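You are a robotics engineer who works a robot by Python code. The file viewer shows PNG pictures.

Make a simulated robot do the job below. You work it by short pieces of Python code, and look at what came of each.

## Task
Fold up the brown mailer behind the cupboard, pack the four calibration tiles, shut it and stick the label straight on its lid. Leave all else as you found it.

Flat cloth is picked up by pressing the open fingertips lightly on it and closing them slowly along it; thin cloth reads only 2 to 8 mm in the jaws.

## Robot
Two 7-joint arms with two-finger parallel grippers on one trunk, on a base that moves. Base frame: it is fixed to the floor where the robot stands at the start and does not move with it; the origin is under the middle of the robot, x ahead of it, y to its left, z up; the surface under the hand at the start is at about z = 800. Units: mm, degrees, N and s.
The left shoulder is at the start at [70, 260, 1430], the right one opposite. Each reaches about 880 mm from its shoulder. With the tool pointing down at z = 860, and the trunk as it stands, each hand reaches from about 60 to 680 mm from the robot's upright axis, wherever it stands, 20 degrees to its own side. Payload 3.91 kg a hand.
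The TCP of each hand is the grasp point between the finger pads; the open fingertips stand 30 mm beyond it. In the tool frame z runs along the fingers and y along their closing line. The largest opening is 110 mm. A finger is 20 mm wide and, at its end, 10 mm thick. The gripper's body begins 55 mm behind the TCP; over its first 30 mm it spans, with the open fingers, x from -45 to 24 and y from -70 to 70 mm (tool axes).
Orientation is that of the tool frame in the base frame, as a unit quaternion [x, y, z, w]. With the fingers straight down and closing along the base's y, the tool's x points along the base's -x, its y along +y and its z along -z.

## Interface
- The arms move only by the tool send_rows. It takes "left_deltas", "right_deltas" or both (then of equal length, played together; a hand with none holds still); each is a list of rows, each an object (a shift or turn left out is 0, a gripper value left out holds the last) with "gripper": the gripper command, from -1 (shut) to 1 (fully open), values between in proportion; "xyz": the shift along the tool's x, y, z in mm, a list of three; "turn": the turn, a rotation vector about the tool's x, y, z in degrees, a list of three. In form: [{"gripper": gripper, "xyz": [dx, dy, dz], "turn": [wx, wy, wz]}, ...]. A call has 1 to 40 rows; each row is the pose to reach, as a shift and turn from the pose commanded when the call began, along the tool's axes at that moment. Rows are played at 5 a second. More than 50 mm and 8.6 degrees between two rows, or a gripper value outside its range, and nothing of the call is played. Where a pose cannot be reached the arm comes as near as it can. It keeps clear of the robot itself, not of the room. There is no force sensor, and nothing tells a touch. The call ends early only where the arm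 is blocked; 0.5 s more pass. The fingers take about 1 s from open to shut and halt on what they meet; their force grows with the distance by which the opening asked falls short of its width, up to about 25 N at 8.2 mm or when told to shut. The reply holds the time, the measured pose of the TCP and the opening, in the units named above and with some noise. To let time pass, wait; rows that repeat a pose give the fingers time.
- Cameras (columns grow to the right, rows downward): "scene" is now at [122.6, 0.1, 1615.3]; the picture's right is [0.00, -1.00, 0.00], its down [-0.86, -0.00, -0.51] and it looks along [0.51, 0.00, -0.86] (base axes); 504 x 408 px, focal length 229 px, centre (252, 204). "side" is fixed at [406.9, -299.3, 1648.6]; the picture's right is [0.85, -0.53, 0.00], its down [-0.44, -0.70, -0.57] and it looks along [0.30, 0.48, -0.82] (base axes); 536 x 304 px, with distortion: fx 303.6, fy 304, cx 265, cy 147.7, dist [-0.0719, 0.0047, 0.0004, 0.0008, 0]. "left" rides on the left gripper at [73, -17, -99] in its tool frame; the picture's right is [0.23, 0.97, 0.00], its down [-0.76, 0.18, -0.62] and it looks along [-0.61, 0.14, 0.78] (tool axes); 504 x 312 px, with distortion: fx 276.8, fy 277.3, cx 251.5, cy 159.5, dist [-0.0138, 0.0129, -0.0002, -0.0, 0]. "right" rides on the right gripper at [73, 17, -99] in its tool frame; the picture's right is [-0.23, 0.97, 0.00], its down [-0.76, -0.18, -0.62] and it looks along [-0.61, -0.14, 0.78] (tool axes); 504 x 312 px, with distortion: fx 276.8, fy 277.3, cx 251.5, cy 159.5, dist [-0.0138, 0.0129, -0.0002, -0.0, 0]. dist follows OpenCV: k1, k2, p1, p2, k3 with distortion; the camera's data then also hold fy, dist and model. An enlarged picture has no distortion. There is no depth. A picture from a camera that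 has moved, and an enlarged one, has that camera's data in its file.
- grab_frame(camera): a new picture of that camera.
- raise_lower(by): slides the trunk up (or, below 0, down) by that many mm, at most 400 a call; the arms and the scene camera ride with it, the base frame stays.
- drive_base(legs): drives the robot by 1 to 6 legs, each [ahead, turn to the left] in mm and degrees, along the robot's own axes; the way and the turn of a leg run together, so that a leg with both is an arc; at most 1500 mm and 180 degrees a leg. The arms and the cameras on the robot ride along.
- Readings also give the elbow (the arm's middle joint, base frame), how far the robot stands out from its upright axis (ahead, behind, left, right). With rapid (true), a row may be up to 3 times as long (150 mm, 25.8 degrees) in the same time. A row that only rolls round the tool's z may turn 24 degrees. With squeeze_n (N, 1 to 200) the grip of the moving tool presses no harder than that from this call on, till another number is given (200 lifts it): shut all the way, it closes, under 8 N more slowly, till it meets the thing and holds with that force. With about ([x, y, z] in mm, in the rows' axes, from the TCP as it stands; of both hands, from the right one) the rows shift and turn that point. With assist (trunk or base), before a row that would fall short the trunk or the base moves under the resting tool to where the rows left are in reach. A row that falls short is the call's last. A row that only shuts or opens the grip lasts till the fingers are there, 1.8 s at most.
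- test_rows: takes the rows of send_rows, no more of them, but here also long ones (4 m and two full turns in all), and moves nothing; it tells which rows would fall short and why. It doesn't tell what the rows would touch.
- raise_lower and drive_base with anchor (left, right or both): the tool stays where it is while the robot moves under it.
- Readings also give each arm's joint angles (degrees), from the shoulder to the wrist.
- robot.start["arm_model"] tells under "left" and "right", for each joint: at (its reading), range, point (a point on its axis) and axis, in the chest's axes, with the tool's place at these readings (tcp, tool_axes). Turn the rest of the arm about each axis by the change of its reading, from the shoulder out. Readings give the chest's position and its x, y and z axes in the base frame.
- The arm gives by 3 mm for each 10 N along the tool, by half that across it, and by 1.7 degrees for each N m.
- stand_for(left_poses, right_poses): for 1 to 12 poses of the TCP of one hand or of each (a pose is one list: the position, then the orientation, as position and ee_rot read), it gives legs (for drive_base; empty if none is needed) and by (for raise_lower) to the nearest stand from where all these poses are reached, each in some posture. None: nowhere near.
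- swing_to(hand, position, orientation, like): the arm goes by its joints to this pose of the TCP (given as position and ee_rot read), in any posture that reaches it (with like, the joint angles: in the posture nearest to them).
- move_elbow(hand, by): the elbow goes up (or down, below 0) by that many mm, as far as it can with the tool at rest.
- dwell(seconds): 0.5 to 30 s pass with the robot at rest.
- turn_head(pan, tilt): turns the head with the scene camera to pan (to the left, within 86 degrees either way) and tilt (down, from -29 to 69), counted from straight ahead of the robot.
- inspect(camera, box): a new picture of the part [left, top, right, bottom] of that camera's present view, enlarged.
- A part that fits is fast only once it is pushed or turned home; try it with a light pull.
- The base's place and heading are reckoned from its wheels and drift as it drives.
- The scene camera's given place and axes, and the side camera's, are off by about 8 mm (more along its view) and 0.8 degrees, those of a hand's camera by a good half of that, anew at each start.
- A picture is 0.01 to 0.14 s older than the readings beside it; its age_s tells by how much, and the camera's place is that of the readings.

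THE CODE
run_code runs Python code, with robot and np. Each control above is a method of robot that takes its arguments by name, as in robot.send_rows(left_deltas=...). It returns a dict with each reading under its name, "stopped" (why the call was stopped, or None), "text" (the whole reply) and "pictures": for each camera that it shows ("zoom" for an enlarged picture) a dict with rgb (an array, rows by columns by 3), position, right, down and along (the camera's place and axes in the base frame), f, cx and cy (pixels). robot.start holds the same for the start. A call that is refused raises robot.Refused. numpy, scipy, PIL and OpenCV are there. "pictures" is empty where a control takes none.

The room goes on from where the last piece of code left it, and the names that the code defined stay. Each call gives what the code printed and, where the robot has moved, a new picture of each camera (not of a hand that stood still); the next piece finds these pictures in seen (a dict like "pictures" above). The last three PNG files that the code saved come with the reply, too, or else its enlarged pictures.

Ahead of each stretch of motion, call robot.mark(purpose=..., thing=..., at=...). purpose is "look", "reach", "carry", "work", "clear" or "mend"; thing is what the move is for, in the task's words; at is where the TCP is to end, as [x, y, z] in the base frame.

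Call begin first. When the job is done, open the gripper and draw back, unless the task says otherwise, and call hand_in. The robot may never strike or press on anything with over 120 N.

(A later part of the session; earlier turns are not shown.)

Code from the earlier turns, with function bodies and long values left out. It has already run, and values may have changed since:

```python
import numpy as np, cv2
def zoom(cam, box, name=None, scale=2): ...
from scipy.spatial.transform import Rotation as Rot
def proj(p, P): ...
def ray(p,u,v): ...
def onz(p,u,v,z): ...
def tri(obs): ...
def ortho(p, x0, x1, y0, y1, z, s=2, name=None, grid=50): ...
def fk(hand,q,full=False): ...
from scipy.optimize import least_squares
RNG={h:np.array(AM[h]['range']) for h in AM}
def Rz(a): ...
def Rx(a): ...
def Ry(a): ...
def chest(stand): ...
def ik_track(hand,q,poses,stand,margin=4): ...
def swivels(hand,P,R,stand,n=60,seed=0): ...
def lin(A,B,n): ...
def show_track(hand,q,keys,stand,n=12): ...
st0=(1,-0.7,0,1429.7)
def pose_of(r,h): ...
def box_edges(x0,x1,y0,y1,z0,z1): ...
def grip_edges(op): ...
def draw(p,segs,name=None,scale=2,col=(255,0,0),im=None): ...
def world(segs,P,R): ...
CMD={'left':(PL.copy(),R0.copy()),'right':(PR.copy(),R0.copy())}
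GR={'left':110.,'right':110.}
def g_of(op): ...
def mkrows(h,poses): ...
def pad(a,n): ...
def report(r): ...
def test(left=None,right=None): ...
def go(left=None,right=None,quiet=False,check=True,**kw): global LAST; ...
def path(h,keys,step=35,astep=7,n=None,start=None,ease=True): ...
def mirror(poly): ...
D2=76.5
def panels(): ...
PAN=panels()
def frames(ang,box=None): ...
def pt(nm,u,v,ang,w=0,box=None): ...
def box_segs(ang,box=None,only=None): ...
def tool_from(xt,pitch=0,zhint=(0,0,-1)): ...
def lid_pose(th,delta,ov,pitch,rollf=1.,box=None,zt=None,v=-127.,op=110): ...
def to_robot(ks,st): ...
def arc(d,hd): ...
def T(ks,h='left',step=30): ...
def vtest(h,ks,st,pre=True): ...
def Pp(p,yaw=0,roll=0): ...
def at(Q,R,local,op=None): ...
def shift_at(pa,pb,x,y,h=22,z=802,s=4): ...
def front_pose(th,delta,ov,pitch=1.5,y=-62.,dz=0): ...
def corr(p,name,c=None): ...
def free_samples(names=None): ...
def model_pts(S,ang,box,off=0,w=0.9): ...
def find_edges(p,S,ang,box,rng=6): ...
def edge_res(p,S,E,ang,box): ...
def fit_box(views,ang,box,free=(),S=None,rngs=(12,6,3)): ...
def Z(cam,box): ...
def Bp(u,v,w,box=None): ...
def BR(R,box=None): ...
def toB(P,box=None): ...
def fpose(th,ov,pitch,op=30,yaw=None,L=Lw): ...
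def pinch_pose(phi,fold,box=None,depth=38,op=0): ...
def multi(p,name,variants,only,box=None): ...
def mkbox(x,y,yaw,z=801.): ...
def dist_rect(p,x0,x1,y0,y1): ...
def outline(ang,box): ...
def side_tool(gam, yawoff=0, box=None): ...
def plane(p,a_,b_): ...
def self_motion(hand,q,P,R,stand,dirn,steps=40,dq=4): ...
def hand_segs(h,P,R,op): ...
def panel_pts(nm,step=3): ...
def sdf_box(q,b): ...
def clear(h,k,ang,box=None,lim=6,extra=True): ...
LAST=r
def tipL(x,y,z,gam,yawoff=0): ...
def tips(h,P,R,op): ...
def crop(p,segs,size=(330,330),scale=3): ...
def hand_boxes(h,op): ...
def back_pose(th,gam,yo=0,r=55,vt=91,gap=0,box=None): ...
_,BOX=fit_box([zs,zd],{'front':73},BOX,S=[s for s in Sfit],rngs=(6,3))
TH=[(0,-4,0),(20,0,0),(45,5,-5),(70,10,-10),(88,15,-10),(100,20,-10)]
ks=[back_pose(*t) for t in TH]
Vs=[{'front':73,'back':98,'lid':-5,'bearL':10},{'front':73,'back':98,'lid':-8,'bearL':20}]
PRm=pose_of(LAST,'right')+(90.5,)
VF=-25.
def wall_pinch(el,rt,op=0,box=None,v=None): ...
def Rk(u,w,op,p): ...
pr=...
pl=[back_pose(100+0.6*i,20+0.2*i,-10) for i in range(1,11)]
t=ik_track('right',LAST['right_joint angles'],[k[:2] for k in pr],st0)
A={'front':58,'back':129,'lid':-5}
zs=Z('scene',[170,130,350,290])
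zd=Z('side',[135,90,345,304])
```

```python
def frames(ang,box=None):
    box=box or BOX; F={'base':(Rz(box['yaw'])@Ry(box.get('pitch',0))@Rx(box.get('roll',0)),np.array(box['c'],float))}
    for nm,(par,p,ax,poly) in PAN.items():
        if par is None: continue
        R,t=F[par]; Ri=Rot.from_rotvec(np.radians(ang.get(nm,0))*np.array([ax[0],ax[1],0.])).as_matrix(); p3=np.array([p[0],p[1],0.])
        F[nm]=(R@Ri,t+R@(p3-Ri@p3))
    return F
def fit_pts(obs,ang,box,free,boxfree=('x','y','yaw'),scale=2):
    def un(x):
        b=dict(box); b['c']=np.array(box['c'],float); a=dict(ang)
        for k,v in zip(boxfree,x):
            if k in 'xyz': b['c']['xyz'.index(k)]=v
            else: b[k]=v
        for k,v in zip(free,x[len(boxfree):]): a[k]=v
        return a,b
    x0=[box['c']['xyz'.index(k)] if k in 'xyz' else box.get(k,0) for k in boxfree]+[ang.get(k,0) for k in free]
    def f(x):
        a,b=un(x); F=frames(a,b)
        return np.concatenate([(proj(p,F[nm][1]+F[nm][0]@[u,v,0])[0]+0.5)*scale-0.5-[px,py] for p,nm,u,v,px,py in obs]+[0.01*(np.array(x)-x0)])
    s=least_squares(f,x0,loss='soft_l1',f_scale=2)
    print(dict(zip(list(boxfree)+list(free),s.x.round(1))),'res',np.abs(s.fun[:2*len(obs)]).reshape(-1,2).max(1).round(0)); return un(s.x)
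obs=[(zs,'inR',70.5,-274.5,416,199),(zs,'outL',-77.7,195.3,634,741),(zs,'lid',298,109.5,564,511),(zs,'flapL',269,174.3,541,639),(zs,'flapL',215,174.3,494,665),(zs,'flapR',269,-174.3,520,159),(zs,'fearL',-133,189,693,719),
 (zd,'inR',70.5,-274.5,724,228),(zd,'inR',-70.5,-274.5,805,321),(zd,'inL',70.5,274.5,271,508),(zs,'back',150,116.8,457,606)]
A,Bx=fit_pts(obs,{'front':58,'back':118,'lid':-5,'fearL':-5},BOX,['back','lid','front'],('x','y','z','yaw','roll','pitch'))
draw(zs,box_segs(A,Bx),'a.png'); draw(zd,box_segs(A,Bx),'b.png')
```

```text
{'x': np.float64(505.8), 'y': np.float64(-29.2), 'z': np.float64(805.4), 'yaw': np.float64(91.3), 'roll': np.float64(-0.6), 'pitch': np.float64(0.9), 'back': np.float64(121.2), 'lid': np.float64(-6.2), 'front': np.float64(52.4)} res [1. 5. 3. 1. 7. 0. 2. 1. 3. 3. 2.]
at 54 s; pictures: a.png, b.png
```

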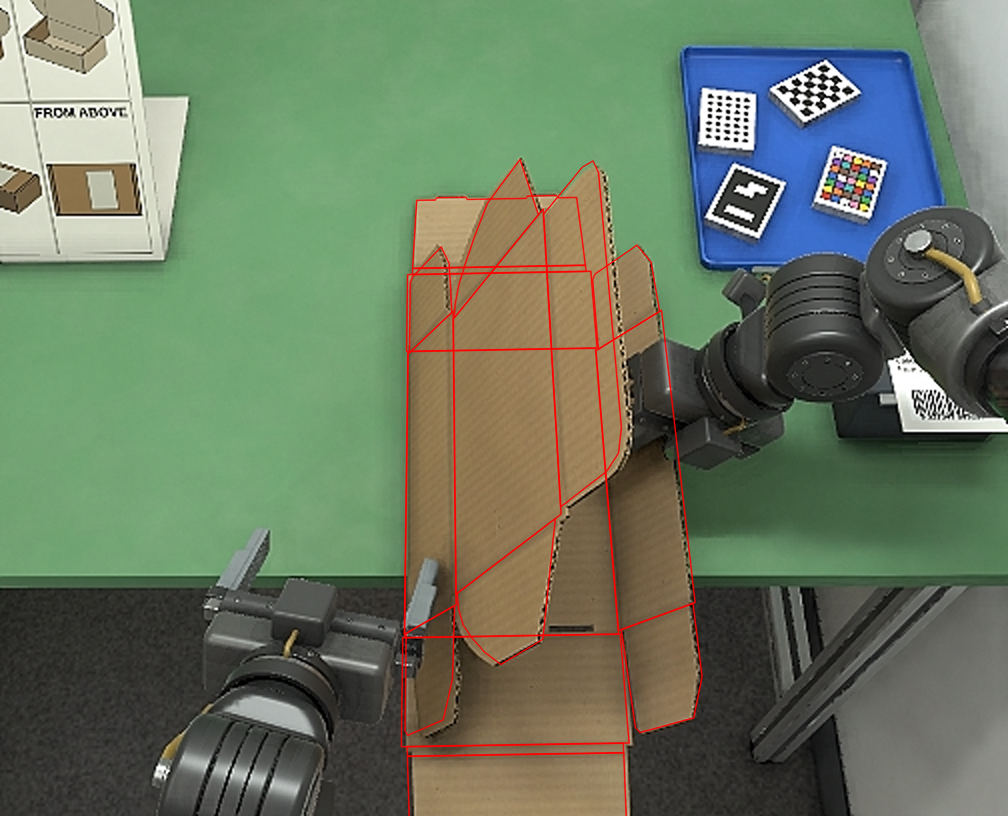

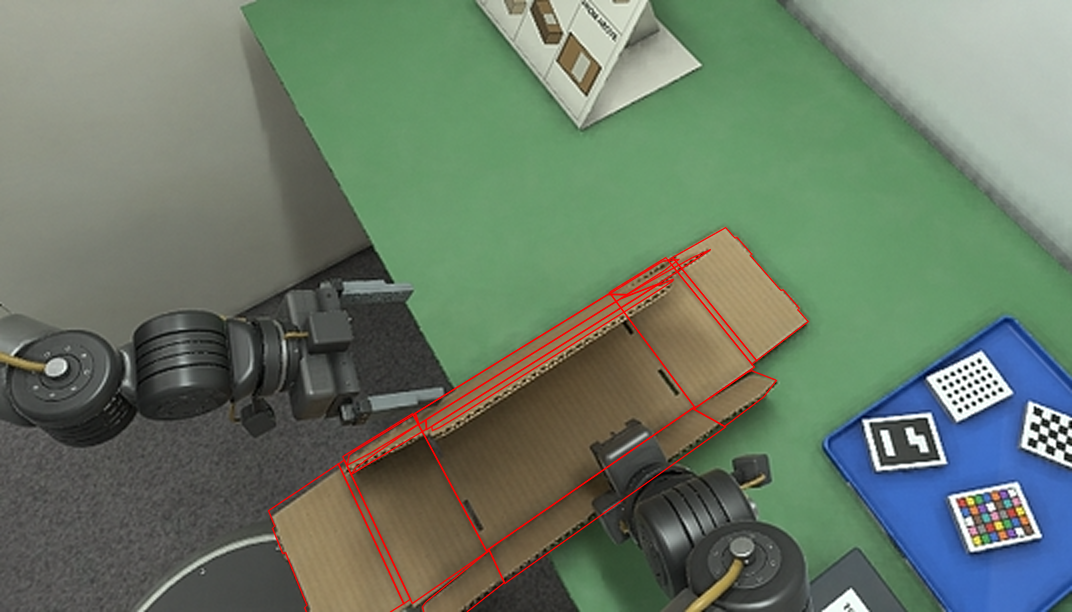

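```python
BOX=mkbox(505.0,-29.2,91.0)
PLc,RLc=CMD['left']; PRc,RRc=CMD['right']
print('L tip now',toB(pose_of(LAST,'left')[0]+pose_of(LAST,'left')[1]@[0,-60,30]).round(1),'model',toB((lambda k:k[0]+k[1]@[0,-60,30])(back_pose(121,32,-11.6,r=56))).round(1))
pl=[(PLc+[40*t,0,0],RLc,110) for t in (.1,.35,.65,.9,1)]; pr=[(PRc+[40*t,0,-3*min(1,3*t)],RRc,0) for t in (.1,.35,.65,.9,1)]
BOX=mkbox(545.0,-29.2,91.0)
tipnow=toB(pl[-1][0]+pl[-1][1]@[0,-60,30]); print(tipnow)
dR=pr[-1][0]-wall_pinch(58,9,v=-21)[0]; print('dR',dR)
for th,el in ((131,55),(136,52),(141,49)):
    pl.append(back_pose(th,32+(th-130)*0.3,-11,r=55,vt=tipnow[1]))
    k=wall_pinch(el,9,v=-21); pr.append((k[0]+dR*[1,1,0.5],Rz(-1)@k[1],0))
    print(toB(pl[-1][0]+pl[-1][1]@[0,-60,30]).round(1),[c for c in clear('right',pr[-1][:2]+(2.5,),{'front':el,'back':th-2,'lid':-6},lim=15) if 'front' not in c and 'base' not in c])
robot.mark(purpose='work',thing='brown mailer, crease the back wall',at=pl[-1][0].tolist())
r=go(left=pl,right=pr)
A={'front':49,'back':137,'lid':-6}
zs=Z('scene',[170,130,350,290]); zd=Z('side',[135,90,345,304])
draw(zs,box_segs(A),'a.png'); draw(zd,box_segs(A),'b.png')
```

```text
L tip now [56.4 88.5 52.8] model [55.9 91.  53. ]
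[55.45450667 90.41206335 47.97513737]
dR [ 0.27426094  2.51964574 -3.        ]
[48.2 90.4 48.3] ['tipp/table 0', 'tipm/table 8']
[44.2 90.4 45.7] ['tipp/table -0', 'tipm/table 7']
[40.4 90.4 42.8] ['tipp/table -1', 'tipm/table 7']
left at [439.2  75.7 863.2] off cmd [-1.   2.8  2.1] rot off [ 0.1 -0.1 -0.5] open 109.2 q [ -6.   6. -45.  89.  32. -28.   6.] elbow [  54.  279. 1052.]
right at [ 571.5 -130.6  830.3] off cmd [ 3.4 -2.2  1.4] rot off [-0.4 -0.6  0.4] open 2.7 q [  44.    2.   29.    6.  -37.  -56. -172.] elbow [ 351. -285. 1175.]
t 56.5 stopped None chest [-0.9, -0.0, 1429.7]
at 57 s; pictures: scene, right, left, side, a.png, b.png
```

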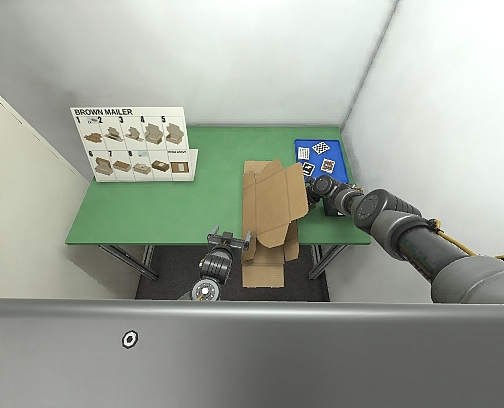

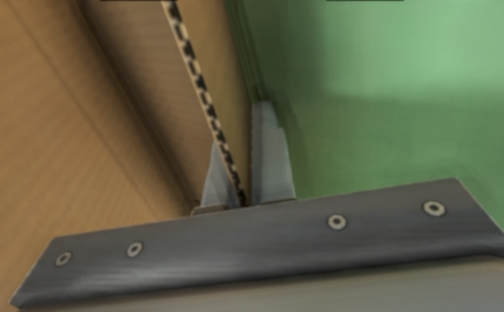

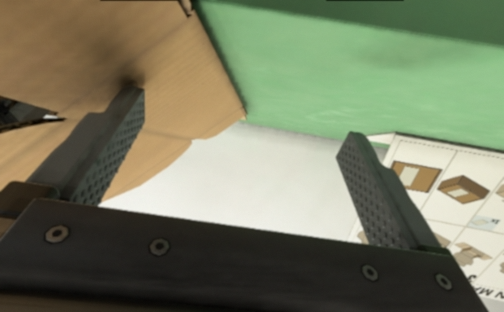

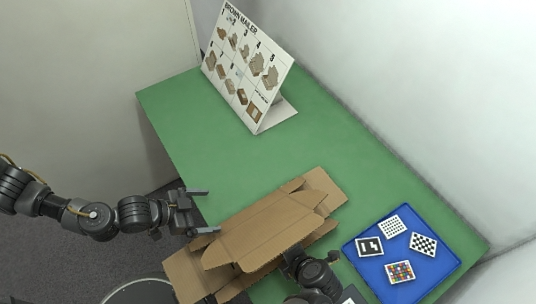

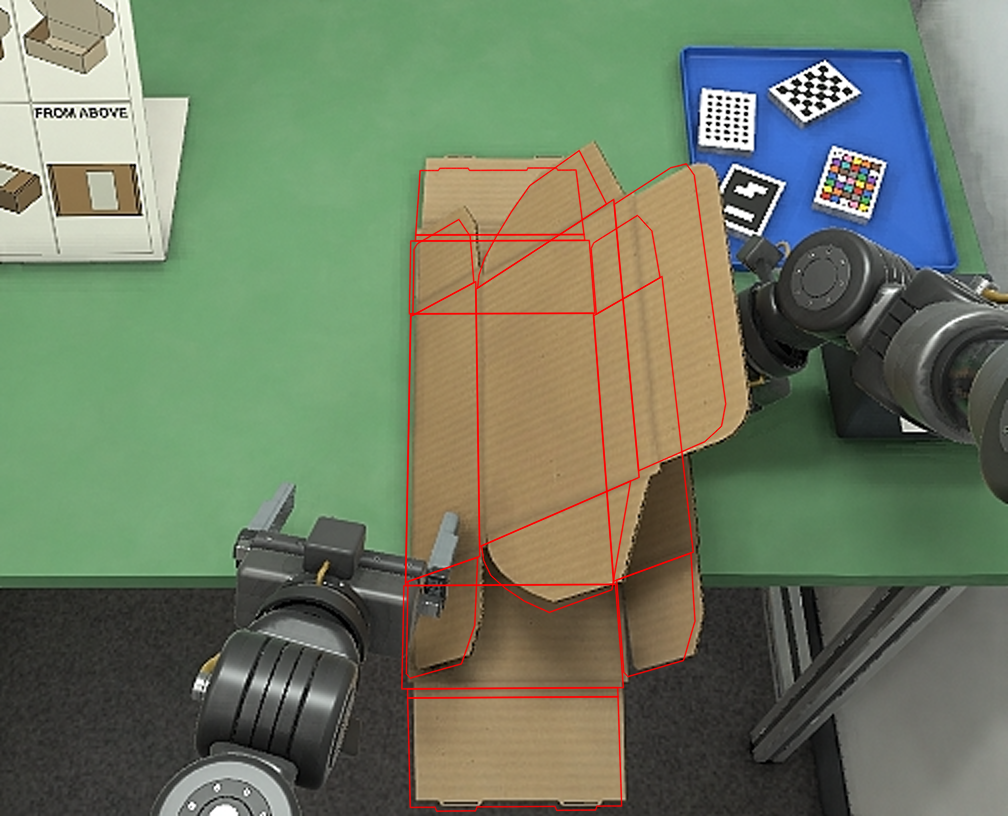

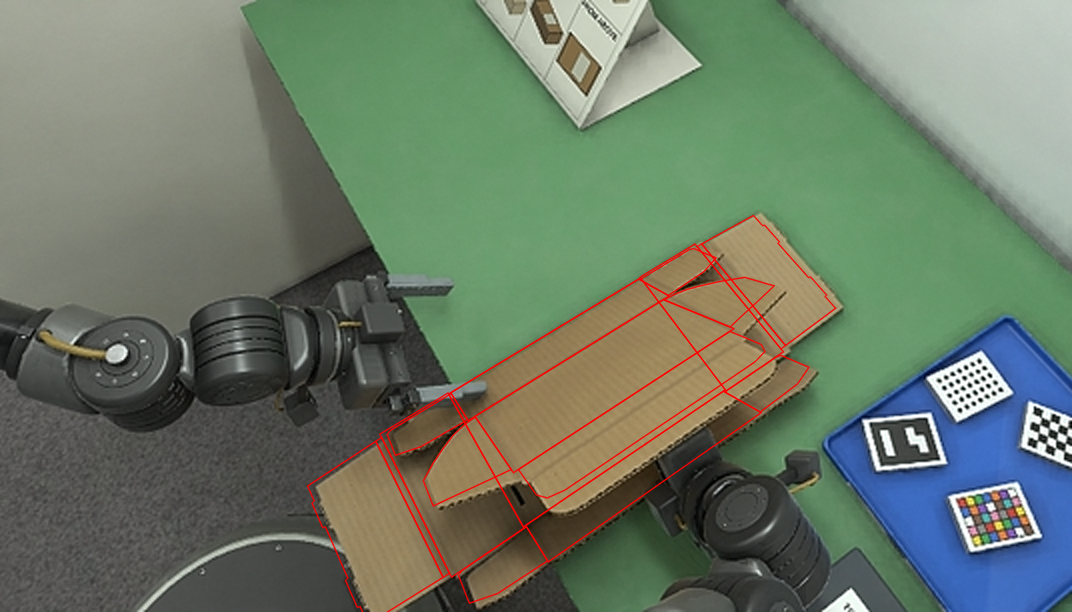

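```python
obs=[(zs,'inR',70.5,-274.5,427,158),(zs,'inL',70.5,274.5,416,801),(zs,'inL',-70.5,274.5,624,800),(zs,'lid',298,109.5,659,470),(zs,'flapL',269,174.3,613,585),(zs,'flapL',215,174.3,553,601),(zs,'flapR',269,-174.3,594,141),(zs,'fearL',-133,189,696,657),(zs,'outL',-77.7,195.3,629,681),
 (zd,'inR',70.5,-274.5,759,213),(zd,'inR',-70.5,-274.5,843,307),(zd,'inL',70.5,274.5,316,484),(zs,'back',150,116.8,483,550),(zd,'flapL',269,174.3,441,508),(zd,'flapR',269,-174.3,785,293)]
A,Bx=fit_pts(obs,{'front':49,'back':137,'lid':0,'fearL':-5},BOX,['back','lid','front'],('x','y','z','yaw','roll','pitch'))
BOX=mkbox(Bx['c'][0],Bx['c'][1],Bx['yaw'])
PRc,RRc=CMD['right']; ax=-RRc[:,2]
outR=[(PRc+ax*3,RRc,22),(PRc+ax*45+[-12,0,0],RRc,26),(PRc+ax*82+[-35,-8,0],Rz(-12)@RRc,26),(Bp(-245,45,135),Rz(-40)@BR(Pp(25,90)),26)]
pr=path('right',outR,step=25)
for k in pr: print(k[0].round(0),clear('right',k,{'front':52,'back':A['back'],'lid':A['lid']},lim=10))
print(test(right=pr))
t=ik_track('right',LAST['right_joint angles'],[k[:2] for k in pr],st0,margin=0); print([int(k[1][1]) for k in t],t[-1][0].round(0))
for th in (145,155,165,170): print(th,clear('right',pr[-1],{'front':60,'back':th,'lid':3},lim=25))
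```

```text
{'x': np.float64(550.1), 'y': np.float64(-34.3), 'z': np.float64(805.0), 'yaw': np.float64(90.6), 'roll': np.float64(-0.6), 'pitch': np.float64(-1.8), 'back': np.float64(132.6), 'lid': np.float64(0.3), 'front': np.float64(48.1)} res [ 1.  4.  1.  6. 10.  3.  2.  0.  1.  3.  2.  3.  4.  3.  4.]
[ 568. -129.  830.] ['tipp/base 4', 'tipp/front 2', 'fingp/front 3', 'mountp/front 6', 'tipm/front 10', 'fingm/front 8', 'mountm/front 8', 'tipp/table -4']
[ 567. -135.  836.] ['tipp/front 6', 'fingp/front 8', 'tipp/table -0']
[ 560. -150.  854.] ['tipp/front 8', 'fingp/front 10']
[ 551. -166.  870.] []
[ 538. -181.  884.] ['tipm/front 10']
[ 529. -199.  896.] []
[ 522. -216.  907.] []
[ 516. -234.  917.] []
[ 512. -251.  925.] []
[ 509. -266.  931.] []
[ 508. -280.  936.] []
every row is in reach
[-288, -296, -308, -308, -319, -335, -350, -359, -365, -369, -372] [ 56.  19. -27.   2. -78. -21. -93.]
145 []
155 ['tipm/tuck 20']
165 []
170 []
at 57 s; pictures: scene, side
```

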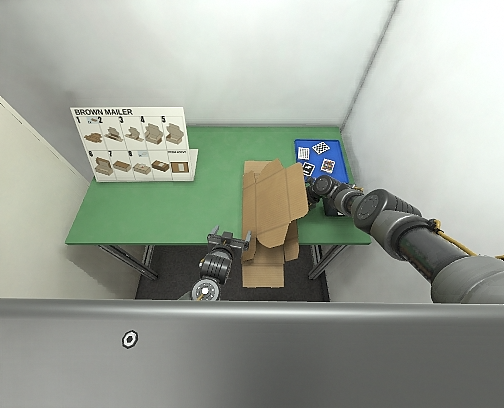

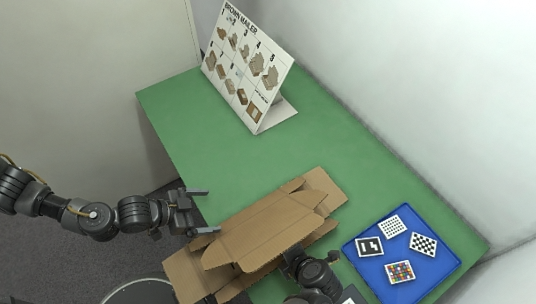

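```python
outR=[(PRc+ax*3+[0,0,2],RRc,22),(PRc+ax*45+[-22,0,2],RRc,26),(PRc+ax*82+[-65,0,4],Rz(-10)@RRc,26),(Bp(-185,170,125),Rz(-35)@BR(Pp(20,90)),26)]
pr=[(PRc,RRc,20)]+path('right',outR,step=28)
print([clear('right',k,{'front':52,'back':135,'lid':0},lim=4) for k in pr[2:]])
print(test(right=pr))
t=ik_track('right',LAST['right_joint angles'],[k[:2] for k in pr],st0,margin=0); print([int(k[1][1]) for k in t],[int(k[3][4][1]) for k in t],t[-1][0].round(0))
for th in (145,155,165,170): print(th,clear('right',pr[-1],{'front':60,'back':th,'lid':3},lim=25))
robot.mark(purpose='clear',thing='brown mailer, front wall',at=pr[-1][0].tolist())
r=go(right=pr); print(r['stands out'])
zs=Z('scene',[170,130,350,290]); zd=Z('side',[135,90,345,304])
A={'front':66,'back':135,'lid':1}
draw(zs,box_segs(A),'a.png'); draw(zd,box_segs(A),'b.png')
```

```text
[['tipp/table 1'], [], [], [], [], [], [], [], [], [], []]
every row is in reach
[-287, -289, -296, -303, -295, -311, -326, -333, -343, -345, -343, -339, -333] [-290, -293, -305, -336, -344, -366, -388, -399, -410, -414, -414, -408, -400] [ 51.  14. -34.   2. -84. -21. -90.]
145 []
155 []
165 []
170 []
left at [440.   72.9 864.2] off cmd [-0.2 -0.   3.1] rot off [-0.8 -0.4 -0.1] open 109.9 q [ -6.   6. -45.  89.  31. -27.   7.] elbow [  55.  280. 1052.]
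right at [ 415.6 -212.5  924. ] off cmd [33.5  8.6 -2. ] rot off [ 5.  -2.4  6.3] open 26.3 q [ 11.  26. -16. 102. -83. -44. -45.] elbow [ 162. -421. 1102.]
t 60.8 stopped stopped in row 13 (right hand): the arm was blocked; the commanded pose is now the measured one chest [-0.6, 0.3, 1430.0]
t: 60.8
left_position: [440.0, 72.9, 864.2]
left_ee_rot: [0.075, 0.883, -0.046, 0.461]
left_opening: 109.9
left_joint angles: [-5.8, 6.0, -44.7, 89.0, 31.3, -27.0, 6.9]
left_elbow: [55.3, 279.6, 1051.6]
right_position: [415.6, -212.5, 924.0]
right_ee_rot: [0.946, -0.237, 0.049, -0.215]
right_opening: 26.3
right_joint angles: [10.8, 26.3, -16.1, 102.1, -83.2, -43.8, -44.9]
right_elbow: [162.5, -421.2, 1101.8]
right joints allow a turn about the tool's z of: [210.0, -130.0]
trunk travel left (down, up): [-941.0, -1.0]
robot x, y, heading: [-2.7, -0.6, -0.1]
stands out: [481.0, 284.0, 351.0, 496.0]
chest position: [-0.6, 0.3, 1430.0]
chest axes: [[1.0, 0.0, 0.0002], [0.0, 1.0, -0.0001], [-0.0002, 0.0001, 1.0]]
head pan, tilt: [0.2, 59.6]
stopped in row 13 (right hand): the arm was blocked; the commanded pose is now the measured one
Traceback (most recent call last):
  File "code61", line 8, in <module>
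    r=go(right=pr); print(r['stands out'])
  File "code15", line 43, in go
    if r['stopped']: print(r['text']); raise RuntimeError('stopped')
                                       ^^^^^^^^^^^^^^^^^^^^^^^^^^^^^
RuntimeError: stopped
at 61 s; pictures: scene, right, side
```

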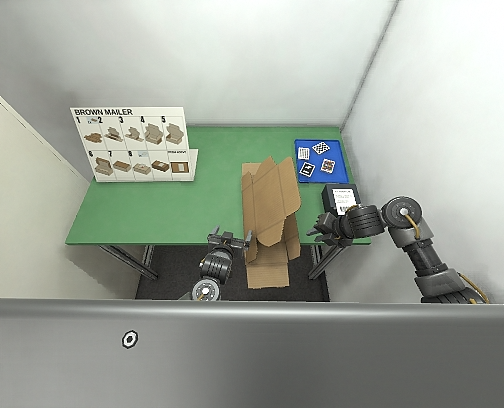

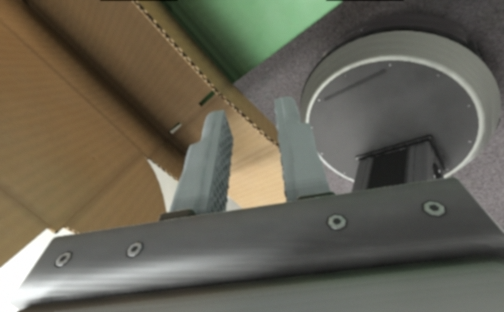

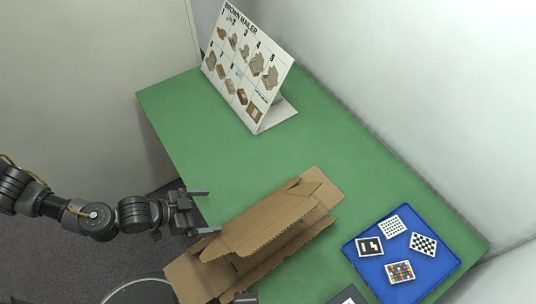

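```python
CMD['right']=pose_of(LAST,'right'); GR['right']=26
qR=LAST['right_joint angles']; P,R=CMD['right']
for dirn in (1,-1):
    for o in self_motion('right',qR,P,R,st0,dirn,steps=50)[::3]: print(dirn,o[0].round(0),o[1].round(0),'j5 pt',o[3][4].round(0))
zs=Z('scene',[170,130,350,290]); zd=Z('side',[135,90,345,304])
A={'front':66,'back':130,'lid':1}
draw(zs,box_segs(A),'a.png'); draw(zd,box_segs(A),'b.png')
```

```text
at 61 s; pictures: a.png, b.png
```

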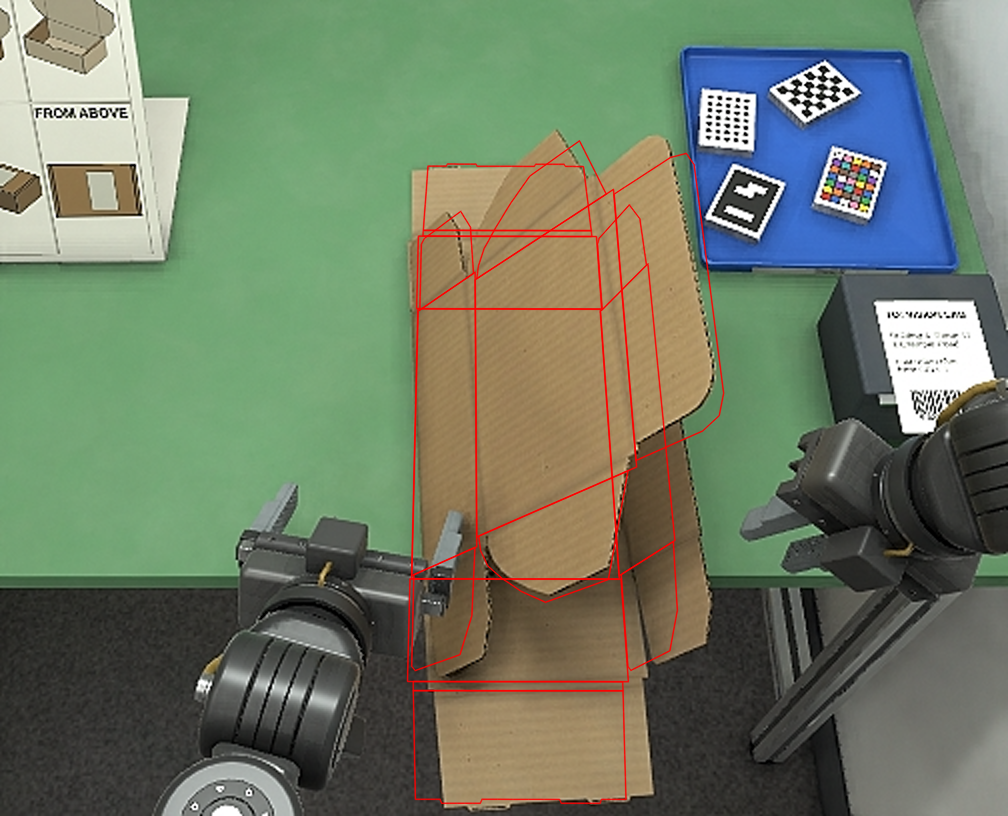

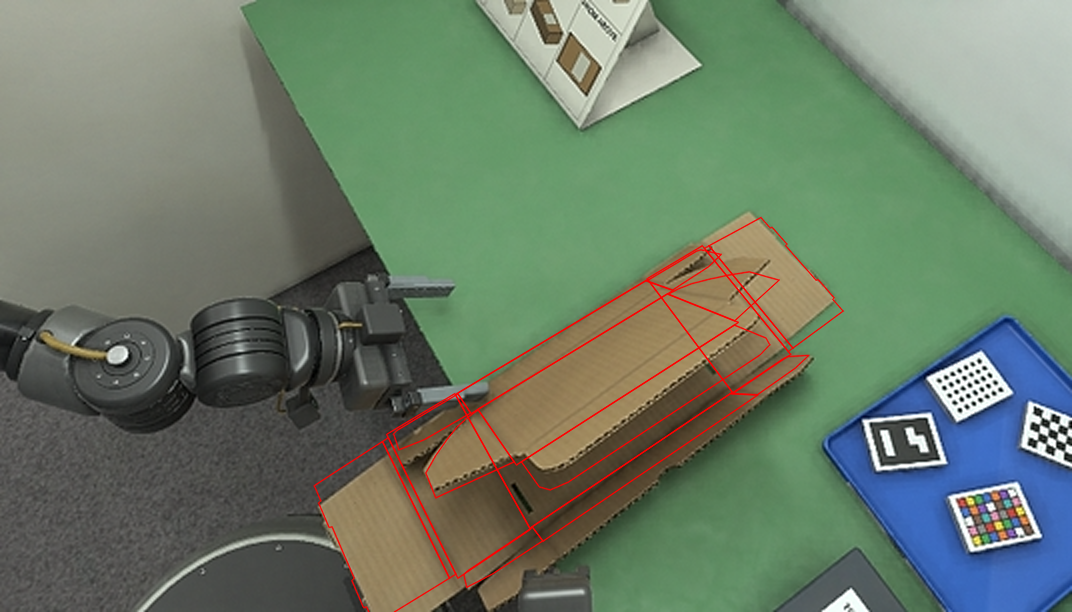

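```python
def self_motion(hand,q,stand,dirn,steps=40,dq=4):
    c,Rc=chest(stand); q=np.array(q,float); out=[]; prev=None; tcp0,R0_=fk(hand,q); P=Rc@tcp0+c; R=Rc@R0_
    for i in range(steps):
        tcp,Rt,pts,axs=fk(hand,q,True); J=np.r_[np.cross(axs,tcp-pts).T,200*axs.T]; nvec=np.linalg.svd(J)[2][-1]
        if prev is None:
            e0=pts[3][2]; e1=fk(hand,q+nvec,True)[2][3][2]; nvec*=np.sign(e1-e0)*dirn
        elif nvec@prev<0: nvec=-nvec
        prev=nvec; qn=q+dq*nvec
        if (qn<RNG[hand][:,0]).any() or (qn>RNG[hand][:,1]).any(): break
        o=ik_track(hand,qn,[(P,R)],stand,margin=0)[-1]; q=o[0]; out.append(o)
    return out
for dirn in (1,-1):
    for o in self_motion('right',qR,st0,dirn,steps=50)[::3]: print(dirn,o[0].round(0),o[1].round(0),'j5 pt',o[3][4].round(0))
obs=[(zs,'inR',70.5,-274.5,412,171),(zs,'inL',70.5,274.5,444,807),(zs,'inL',-70.5,274.5,653,794),(zs,'lid',298,109.5,634,448),(zs,'flapL',269,174.3,609,569),(zs,'flapL',215,174.3,551,594),(zs,'flapR',269,-174.3,556,130),(zs,'fearL',-133,189,709,644),(zs,'outL',-77.7,195.3,648,678),
 (zd,'inR',70.5,-274.5,748,211),(zd,'inR',-70.5,-274.5,834,300),(zd,'inL',70.5,274.5,320,508),(zd,'flapL',269,174.3,434,491),(zd,'flapR',269,-174.3,769,262)]
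A,Bx=fit_pts(obs,{'front':62,'back':128,'lid':0,'fearL':-5},BOX,['back','lid','front'],('x','y','yaw'))
print(toB(pose_of(LAST,'left')[0]+pose_of(LAST,'left')[1]@[0,-60,30],Bx).round(1))
```

```text
1 [ 11.  28. -19. 102. -81. -43. -44.] [ 167. -429. 1103.] j5 pt [ 387. -354. 1130.]
1 [ 14.  32. -27. 103. -75. -40. -42.] [ 176. -452. 1119.] j5 pt [ 387. -351. 1134.]
1 [ 17.  37. -35. 104. -69. -37. -39.] [ 188. -472. 1137.] j5 pt [ 388. -349. 1138.]
1 [ 21.  40. -43. 105. -64. -34. -37.] [ 201. -488. 1155.] j5 pt [ 388. -347. 1141.]
1 [ 26.  43. -52. 105. -58. -32. -34.] [ 215. -500. 1173.] j5 pt [ 388. -345. 1143.]
1 [ 31.  45. -61. 106. -53. -30. -32.] [ 230. -510. 1191.] j5 pt [ 388. -343. 1146.]
1 [ 36.  47. -70. 106. -48. -29. -30.] [ 245. -516. 1209.] j5 pt [ 388. -341. 1147.]
1 [ 42.  48. -79. 107. -44. -28. -27.] [ 260. -520. 1226.] j5 pt [ 388. -340. 1149.]
1 [ 47.  48. -88. 107. -39. -26. -25.] [ 275. -521. 1244.] j5 pt [ 388. -338. 1151.]
1 [ 53.  48. -97. 107. -34. -25. -23.] [ 291. -520. 1261.] j5 pt [ 388. -337. 1152.]
1 [  59.   47. -106.  107.  -29.  -24.  -21.] [ 307. -516. 1277.] j5 pt [ 388. -335. 1153.]
1 [  64.   45. -115.  108.  -24.  -24.  -18.] [ 323. -510. 1294.] j5 pt [ 389. -334. 1154.]
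1 [  70.   43. -124.  108.  -19.  -23.  -15.] [ 340. -501. 1311.] j5 pt [ 389. -332. 1155.]
1 [  74.   40. -133.  108.  -13.  -22.  -13.] [ 357. -488. 1327.] j5 pt [ 389. -331. 1156.]
1 [  78.   37. -141.  108.   -8.  -22.  -10.] [ 374. -472. 1343.] j5 pt [ 390. -330. 1157.]
{'x': np.float64(549.6), 'y': np.float64(-37.4), 'yaw': np.float64(94.0), 'back': np.float64(122.6), 'lid': np.float64(5.4), 'front': np.float64(54.9)} res [1. 2. 1. 7. 2. 4. 2. 1. 3. 2. 3. 3. 3. 4.]
[53.3 92.3 46.8]
at 61 s; pictures: none, as the robot has not moved
```

```python
BOX=mkbox(549.6,-37.4,94.0)
def sim_swing(h,q0,qg,stand,ang,op,n=8):
    c,Rc=chest(stand)
    for t in np.linspace(0,1,n+1):
        q=np.array(q0)*(1-t)+np.array(qg)*t; tcp,Rt,pts,_=fk(h,q,True); W=pts@Rc.T+c
        print(round(t,2),(Rc@tcp+c).round(0),'elbow',W[3].round(0),'j5',W[4].round(0),clear(h,(Rc@tcp+c,Rc@Rt,op),ang,lim=20))
tg=(np.array([385,-225,925.]),Pp(22,100))
qg=ik_track('right',[0,5,-10,100,-30,-85,-60],[tg],st0)[-1][0]; print(qg.round(0))
sim_swing('right',qR,qg,st0,{'front':55,'back':126},26)
for th in (140,150,160,170): print(th,clear('right',tg+(26,),{'front':55,'back':th,'lid':3},lim=25))
```

```text
[-11.  10.  -8. 118. -30. -83. -58.]
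0.0 [ 417. -213.  923.] elbow [ 164. -421. 1098.] j5 [ 387. -355. 1128.] []
0.12 [ 426. -202.  923.] elbow [ 149. -408. 1089.] j5 [ 372. -343. 1120.] []
0.25 [ 433. -195.  924.] elbow [ 133. -396. 1081.] j5 [ 356. -331. 1112.] []
0.38 [ 435. -193.  926.] elbow [ 117. -384. 1074.] j5 [ 340. -321. 1106.] []
0.5 [ 434. -195.  927.] elbow [ 100. -371. 1068.] j5 [ 324. -310. 1100.] []
0.62 [ 429. -200.  928.] elbow [  83. -358. 1063.] j5 [ 308. -301. 1096.] []
0.75 [ 419. -208.  928.] elbow [  65. -345. 1060.] j5 [ 291. -292. 1092.] []
0.88 [ 404. -216.  927.] elbow [  47. -332. 1058.] j5 [ 274. -284. 1090.] []
1.0 [ 385. -225.  925.] elbow [  29. -319. 1057.] j5 [ 257. -276. 1089.] []
140 []
150 []
160 []
170 []
at 61 s; pictures: none, as the robot has not moved
```

```python
def swing(h,tg,qg):
    global LAST
    r=robot.swing_to(hand=h,position=[float(v) for v in tg[0]],orientation=Rot.from_matrix(tg[1]).as_quat().tolist(),like=[float(v) for v in qg])
    CMD[h]=(np.array(tg[0],float),tg[1]); LAST=r; report(r); print(r['stands out']); return r
robot.mark(purpose='mend',thing='right elbow, off the wall',at=tg[0].tolist())
r=swing('right',tg,qg)
PLc,RLc=CMD['left']; tip0=toB(PLc+RLc@[0,-60,30]); print('cmd tip',tip0.round(1))
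pl=[]
for th,r_ in ((140,52),(147,52),(153,52),(159,52),(164,52)):
    k=back_pose(th,35.3+(th-140)*0.2,-14.5,r=r_,vt=tip0[1]); pl.append(k)
    print(th,toB(k[0]+k[1]@[0,-60,30]).round(1),np.degrees(Rot.from_matrix(k[1]@RLc.T).as_rotvec()).round(1),clear('left',k,{'front':55,'back':th,'lid':2},lim=8))
```

```text
left at [439.9  73.  863.8] off cmd [-0.3  0.1  2.7] rot off [-0.7 -0.4 -0. ] open 109.9 q [ -6.   6. -45.  89.  31. -27.   7.] elbow [  58.  278. 1056.]
right at [ 385.9 -225.1  925. ] off cmd [ 0.9 -0.1  0. ] rot off [0.1 0.1 0.2] open 26.3 q [-11.   9.  -6. 117. -35. -82. -55.] elbow [  34. -312. 1058.]
t 62.5 stopped None chest [-0.4, -0.2, 1430.8]
[481.0, 284.0, 351.0, 375.0]
cmd tip [53.5 92.2 42.8]
140 [43.4 92.2 41.4] [-0.  -0.  -0.5] ['tipm/back 2']
147 [38.6 92.2 37.1] [ 0.2  1.4 -0.5] ['tipm/back 1']
153 [34.8 92.2 32.8] [ 0.5  2.6 -0.5] ['tipm/back 1']
159 [31.6 92.2 28. ] [ 0.7  3.7 -0.5] ['tipm/back 1']
164 [29.2 92.2 23.7] [ 0.9  4.7 -0.5] ['tipm/back 1']
at 62 s; pictures: scene, right, side
```

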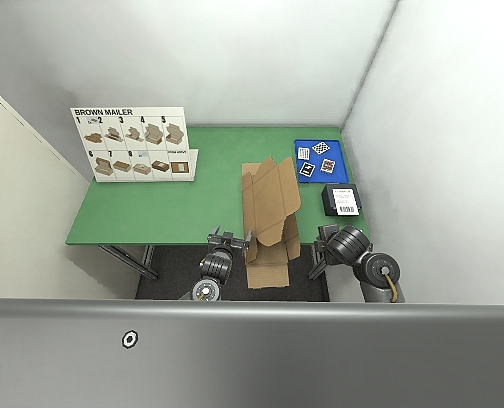

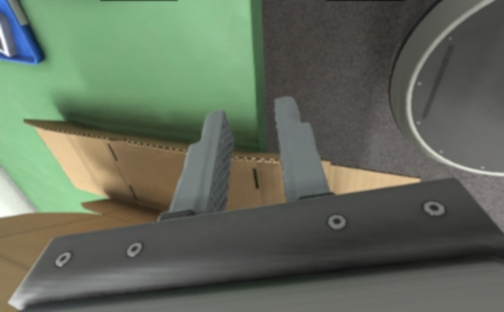

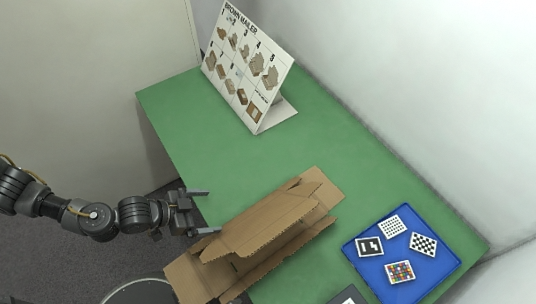

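```python
pl=[]
for th,dz in ((133,-3.5),(140,-3.5),(147,-3.5),(153,-3.5),(159,-3.5),(164,-3.5)):
    k=back_pose(th,35.3+(th-133)*0.15,-14.2,r=51.5,vt=tip0[1]); pl.append((k[0]+[0,0,dz],k[1],110))
robot.mark(purpose='work',thing='brown mailer, crease the back wall',at=pl[-1][0].tolist())
r=go(left=pl)
print(toB(pose_of(LAST,'left')[0]+pose_of(LAST,'left')[1]@[0,-60,30]).round(1))
zs=Z('scene',[190,130,370,290]); zd=Z('side',[150,130,360,304]); zr=Z('right',[0,0,504,312])
A={'front':55,'back':163,'lid':2}
draw(zs,box_segs(A),'a.png'); draw(zd,box_segs(A),'b.png'); draw(zr,box_segs(A),'c.png')
```

```text
left at [444.2  49.1 853.1] off cmd [ 0.6  0.2 12.8] rot off [-2.9 -1.5 -0.1] open 108.9 q [ -4.   3. -44.  85.  29. -29.   8.] elbow [  66.  257. 1053.]
right at [ 383.9 -224.6  925.8] off cmd [-1.1  0.4  0.8] rot off [-0.1 -0.1  0.2] open 26.3 q [-11.   9.  -7. 117. -35. -82. -55.] elbow [  30. -317. 1058.]
t 64.1 stopped None chest [-2.9, 1.0, 1430.0]
[28.9 91.3 36.4]
at 65 s; pictures: scene, left, side, a.png, b.png, c.png
```

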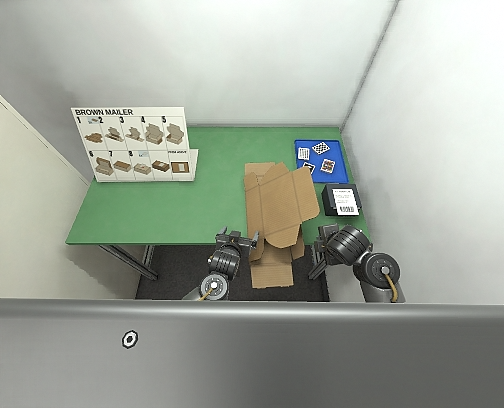

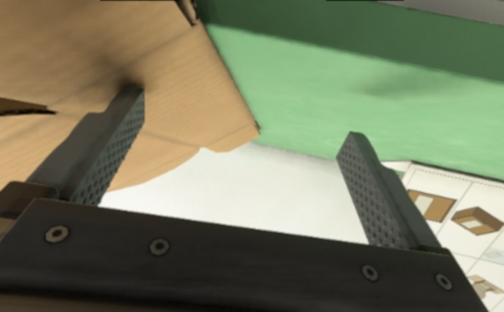

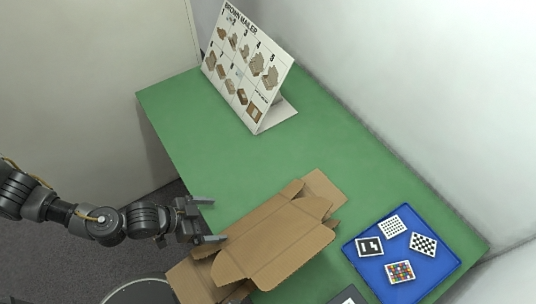

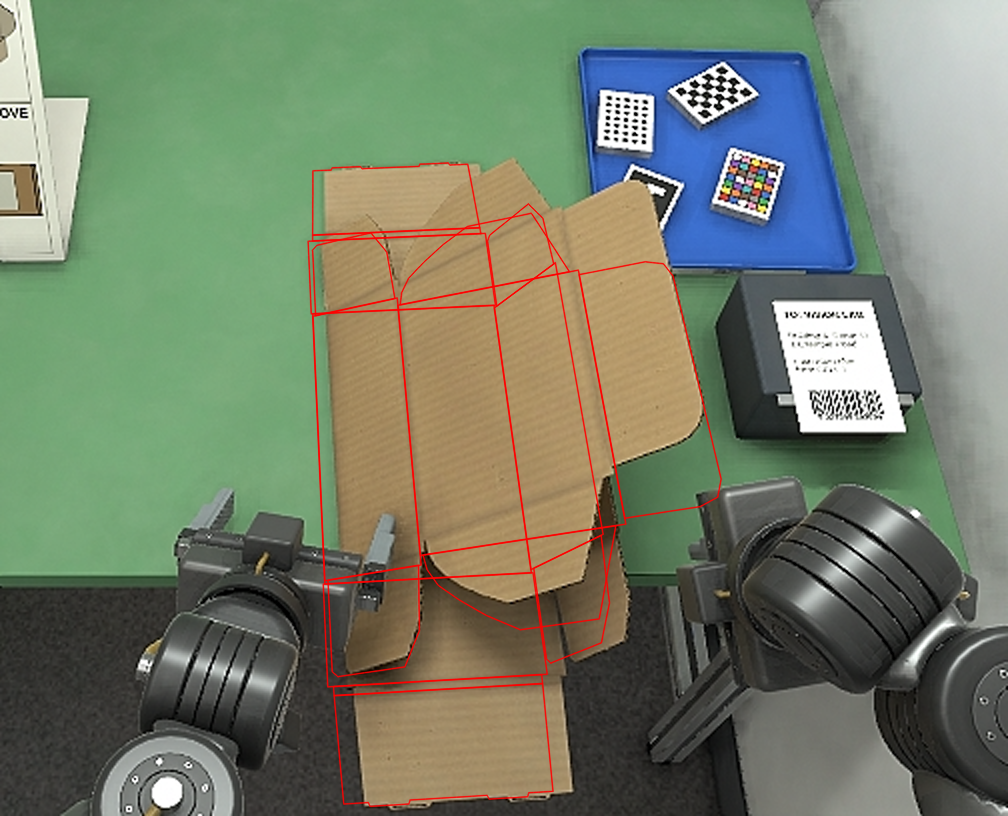

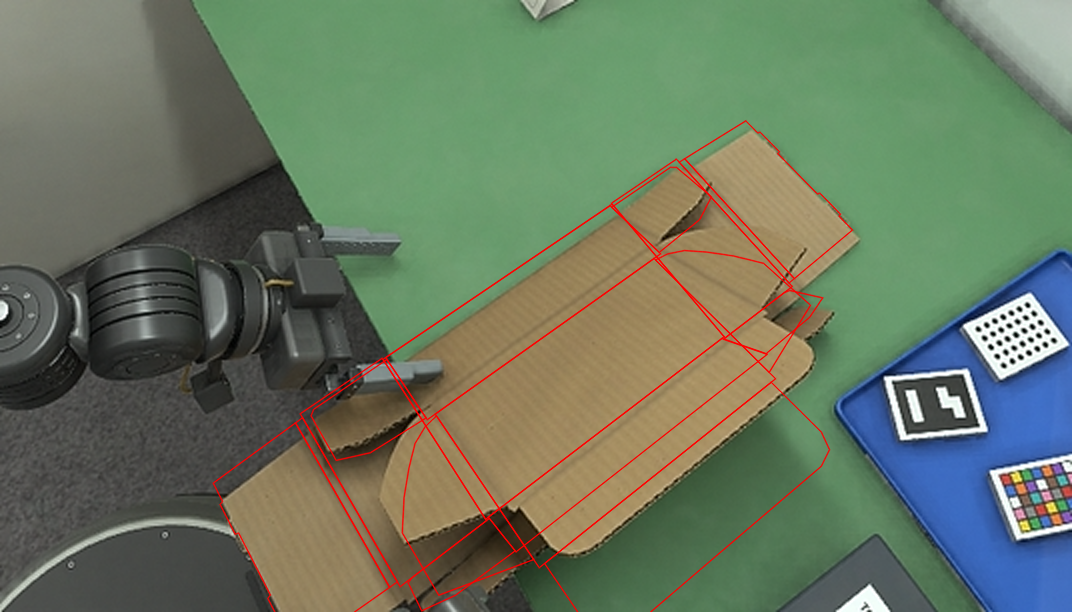

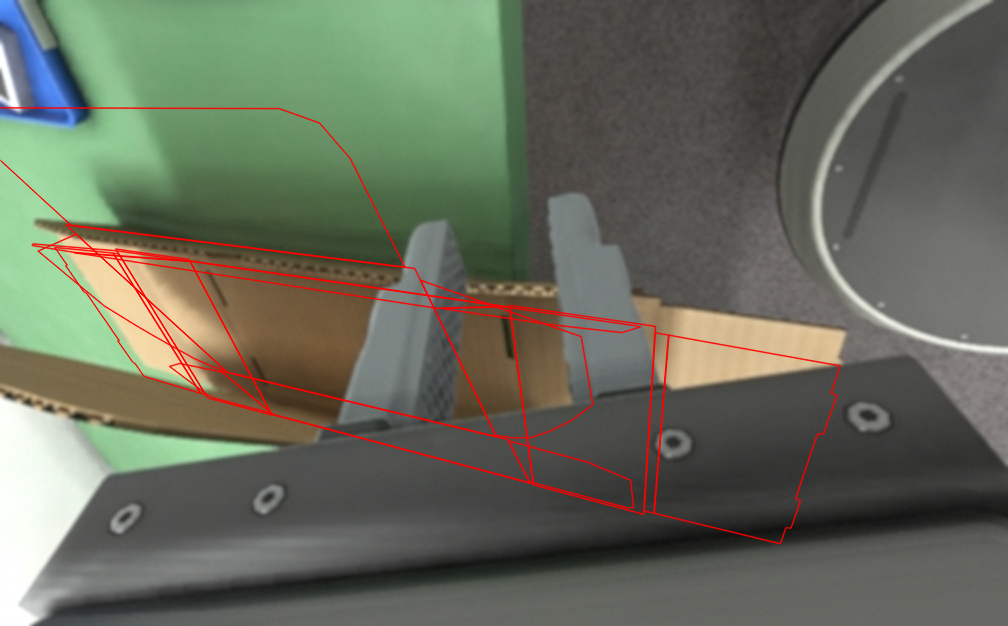

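```python
obs=[(zs,'inR',70.5,-274.5,324,171),(zs,'inL',70.5,274.5,364,806),(zs,'inL',-70.5,274.5,573,792),(zs,'lid',298,109.5,613,472),(zs,'flapL',269,174.3,584,583),(zs,'flapL',215,174.3,510,602),(zs,'flapR',269,-174.3,515,159),(zs,'fearL',-133,189,626,641),(zs,'outL',-77.7,195.3,565,675),
 (zd,'inR',70.5,-274.5,752,130),(zd,'inR',-70.5,-274.5,859,240),(zd,'inL',70.5,274.5,222,501),(zd,'flapL',269,174.3,407,543),(zd,'flapR',269,-174.3,805,248),(zs,'back',150,116.8,421,548)]
A,BOX=fit_pts(obs,{'front':55,'back':138,'lid':2,'fearL':-5},BOX,['back','lid','front'],('x','y','yaw'))
P,R=pose_of(LAST,'left'); tipb=toB(P+R@[0,-60,30]); print('tip',tipb.round(1))
pl=[]
for th,g,dz in ((138,38,-7),(130,34,-4),(120,30,-3.5),(110,26,-3),(100,22,-2.5),(90,18,-2),(80,14,-1),(70,11,0),(60,9,0)):
    k=back_pose(th,g,-13,r=50,vt=tipb[1]); pl.append((k[0]+[0,0,dz],k[1],110))
print([clear('left',k,{'front':55,'back':th},lim=0) for k,th in zip(pl[-3:],(80,70,60))])
robot.mark(purpose='clear',thing='brown mailer, let the back wall up',at=pl[-1][0].tolist())
r=go(left=pl)
zs=Z('scene',[150,130,330,290]); zd=Z('side',[135,90,345,304])
A={'front':55,'back':68,'lid':-2}
draw(zs,box_segs(A),'a.png'); draw(zd,box_segs(A),'b.png')
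```

```text
{'x': np.float64(550.2), 'y': np.float64(-50.6), 'yaw': np.float64(94.3), 'back': np.float64(138.3), 'lid': np.float64(4.3), 'front': np.float64(57.1)} res [2. 3. 2. 5. 1. 4. 2. 0. 2. 1. 3. 2. 5. 2. 3.]
tip [42.5 90.7 36.4]
[[], ['tipm/back -0', 'fingm/back -0', 'fingm/bearL -0'], ['fingm/bearL -1']]
left at [431.3 116.3 846.9] off cmd [-0.1 -0.3  3. ] rot off [-0.3 -0.4 -0.1] open 110.2 q [ -7.   6. -44.  69.  37.  17.  18.] elbow [  48.  280. 1054.]
right at [ 385.3 -224.8  927.3] off cmd [0.3 0.2 2.3] rot off [ 0. -0.  0.] open 26.3 q [-11.   9.  -6. 118. -35. -83. -55.] elbow [  31. -315. 1058.]
t 67.3 stopped None chest [1.3, -0.0, 1430.4]
at 67 s; pictures: scene, left, side, a.png, b.png
```

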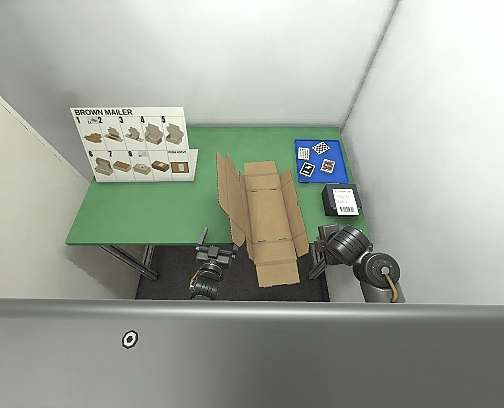

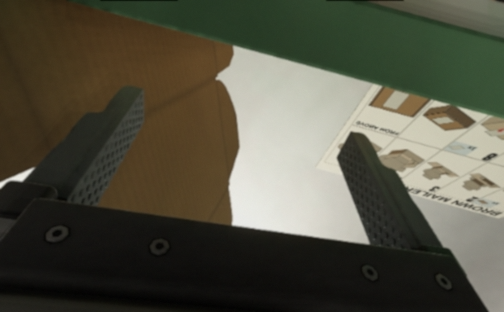

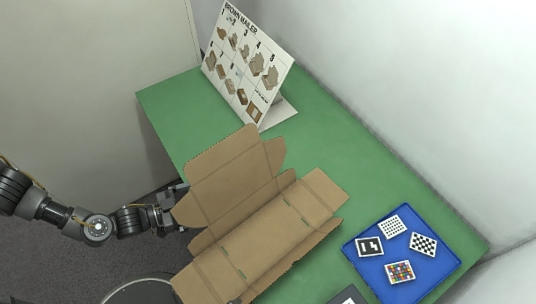

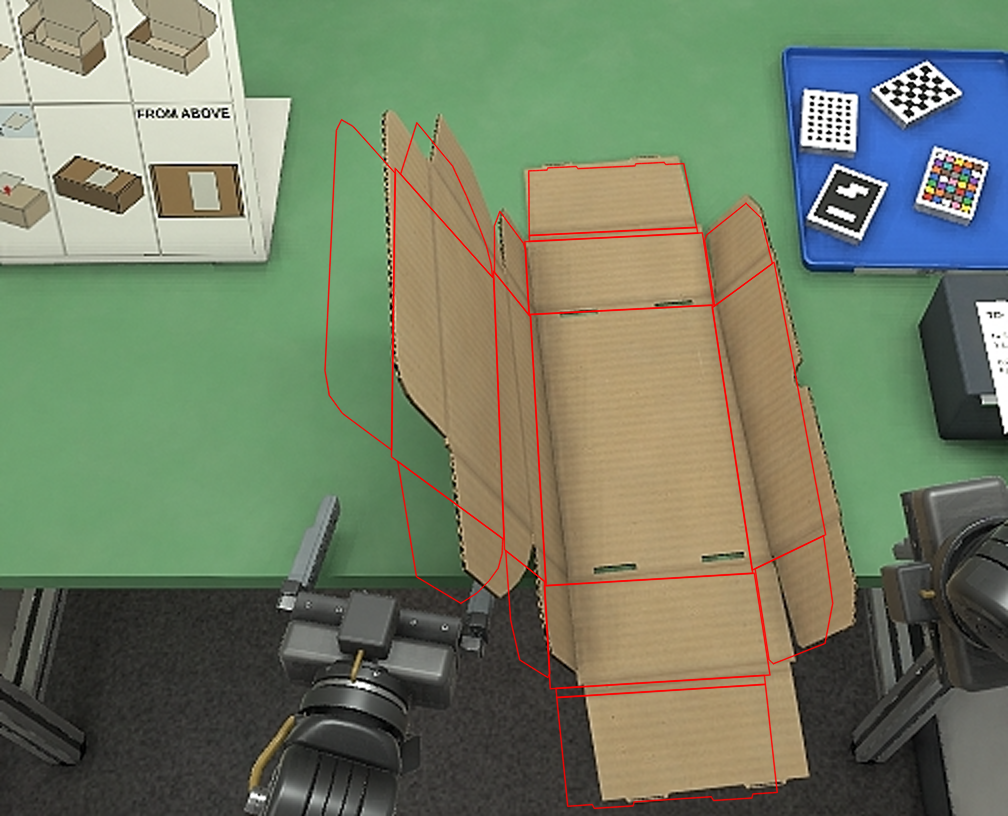

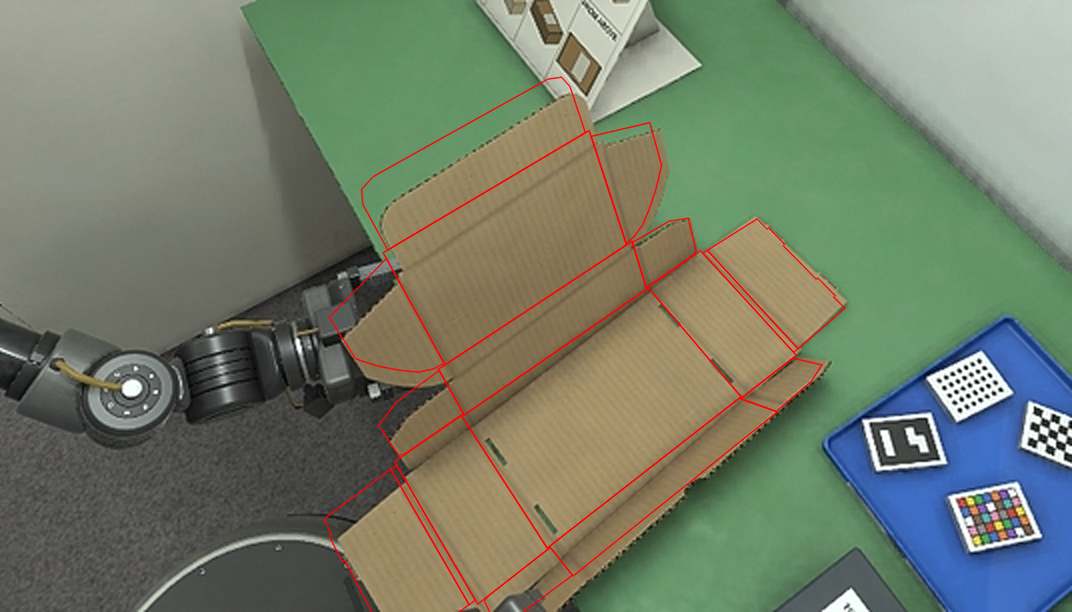

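```python
zs=Z('scene',[150,130,330,290]); zd=Z('side',[135,90,345,304])
A=dict(front=56,back=72,lid=3,fearL=-5,fearR=-5,bearL=10)
obs=[(zs,'inR',70.5,-274.5,524,167),(zs,'inL',70.5,274.5,602,799),(zs,'inL',-70.5,274.5,809,776),(zs,'outL',-77.7,195.3,795,660),(zs,'fearL',-133,189,854,625),(zs,'lid',298,109.5,446,441),(zs,'flapL',269,174.3,464,571),(zs,'flapR',269,-174.3,439,115),(zd,'inR',70.5,-274.5,754,217),(zd,'inR',-70.5,-274.5,846,300),(zd,'inL',70.5,274.5,338,540)]
A,BOX=fit_pts(obs,A,mkbox(555,-60,97),free=('front','back','lid'),boxfree=('x','y','yaw'))
draw(zs,box_segs(A,BOX),'a.png'); draw(zd,box_segs(A,BOX),'b.png')
```

```text
{'x': np.float64(556.9), 'y': np.float64(-60.1), 'yaw': np.float64(97.0), 'front': np.float64(56.5), 'back': np.float64(68.5), 'lid': np.float64(4.4)} res [2. 0. 1. 1. 0. 9. 8. 2. 2. 2. 2.]
at 67 s; pictures: a.png, b.png
```

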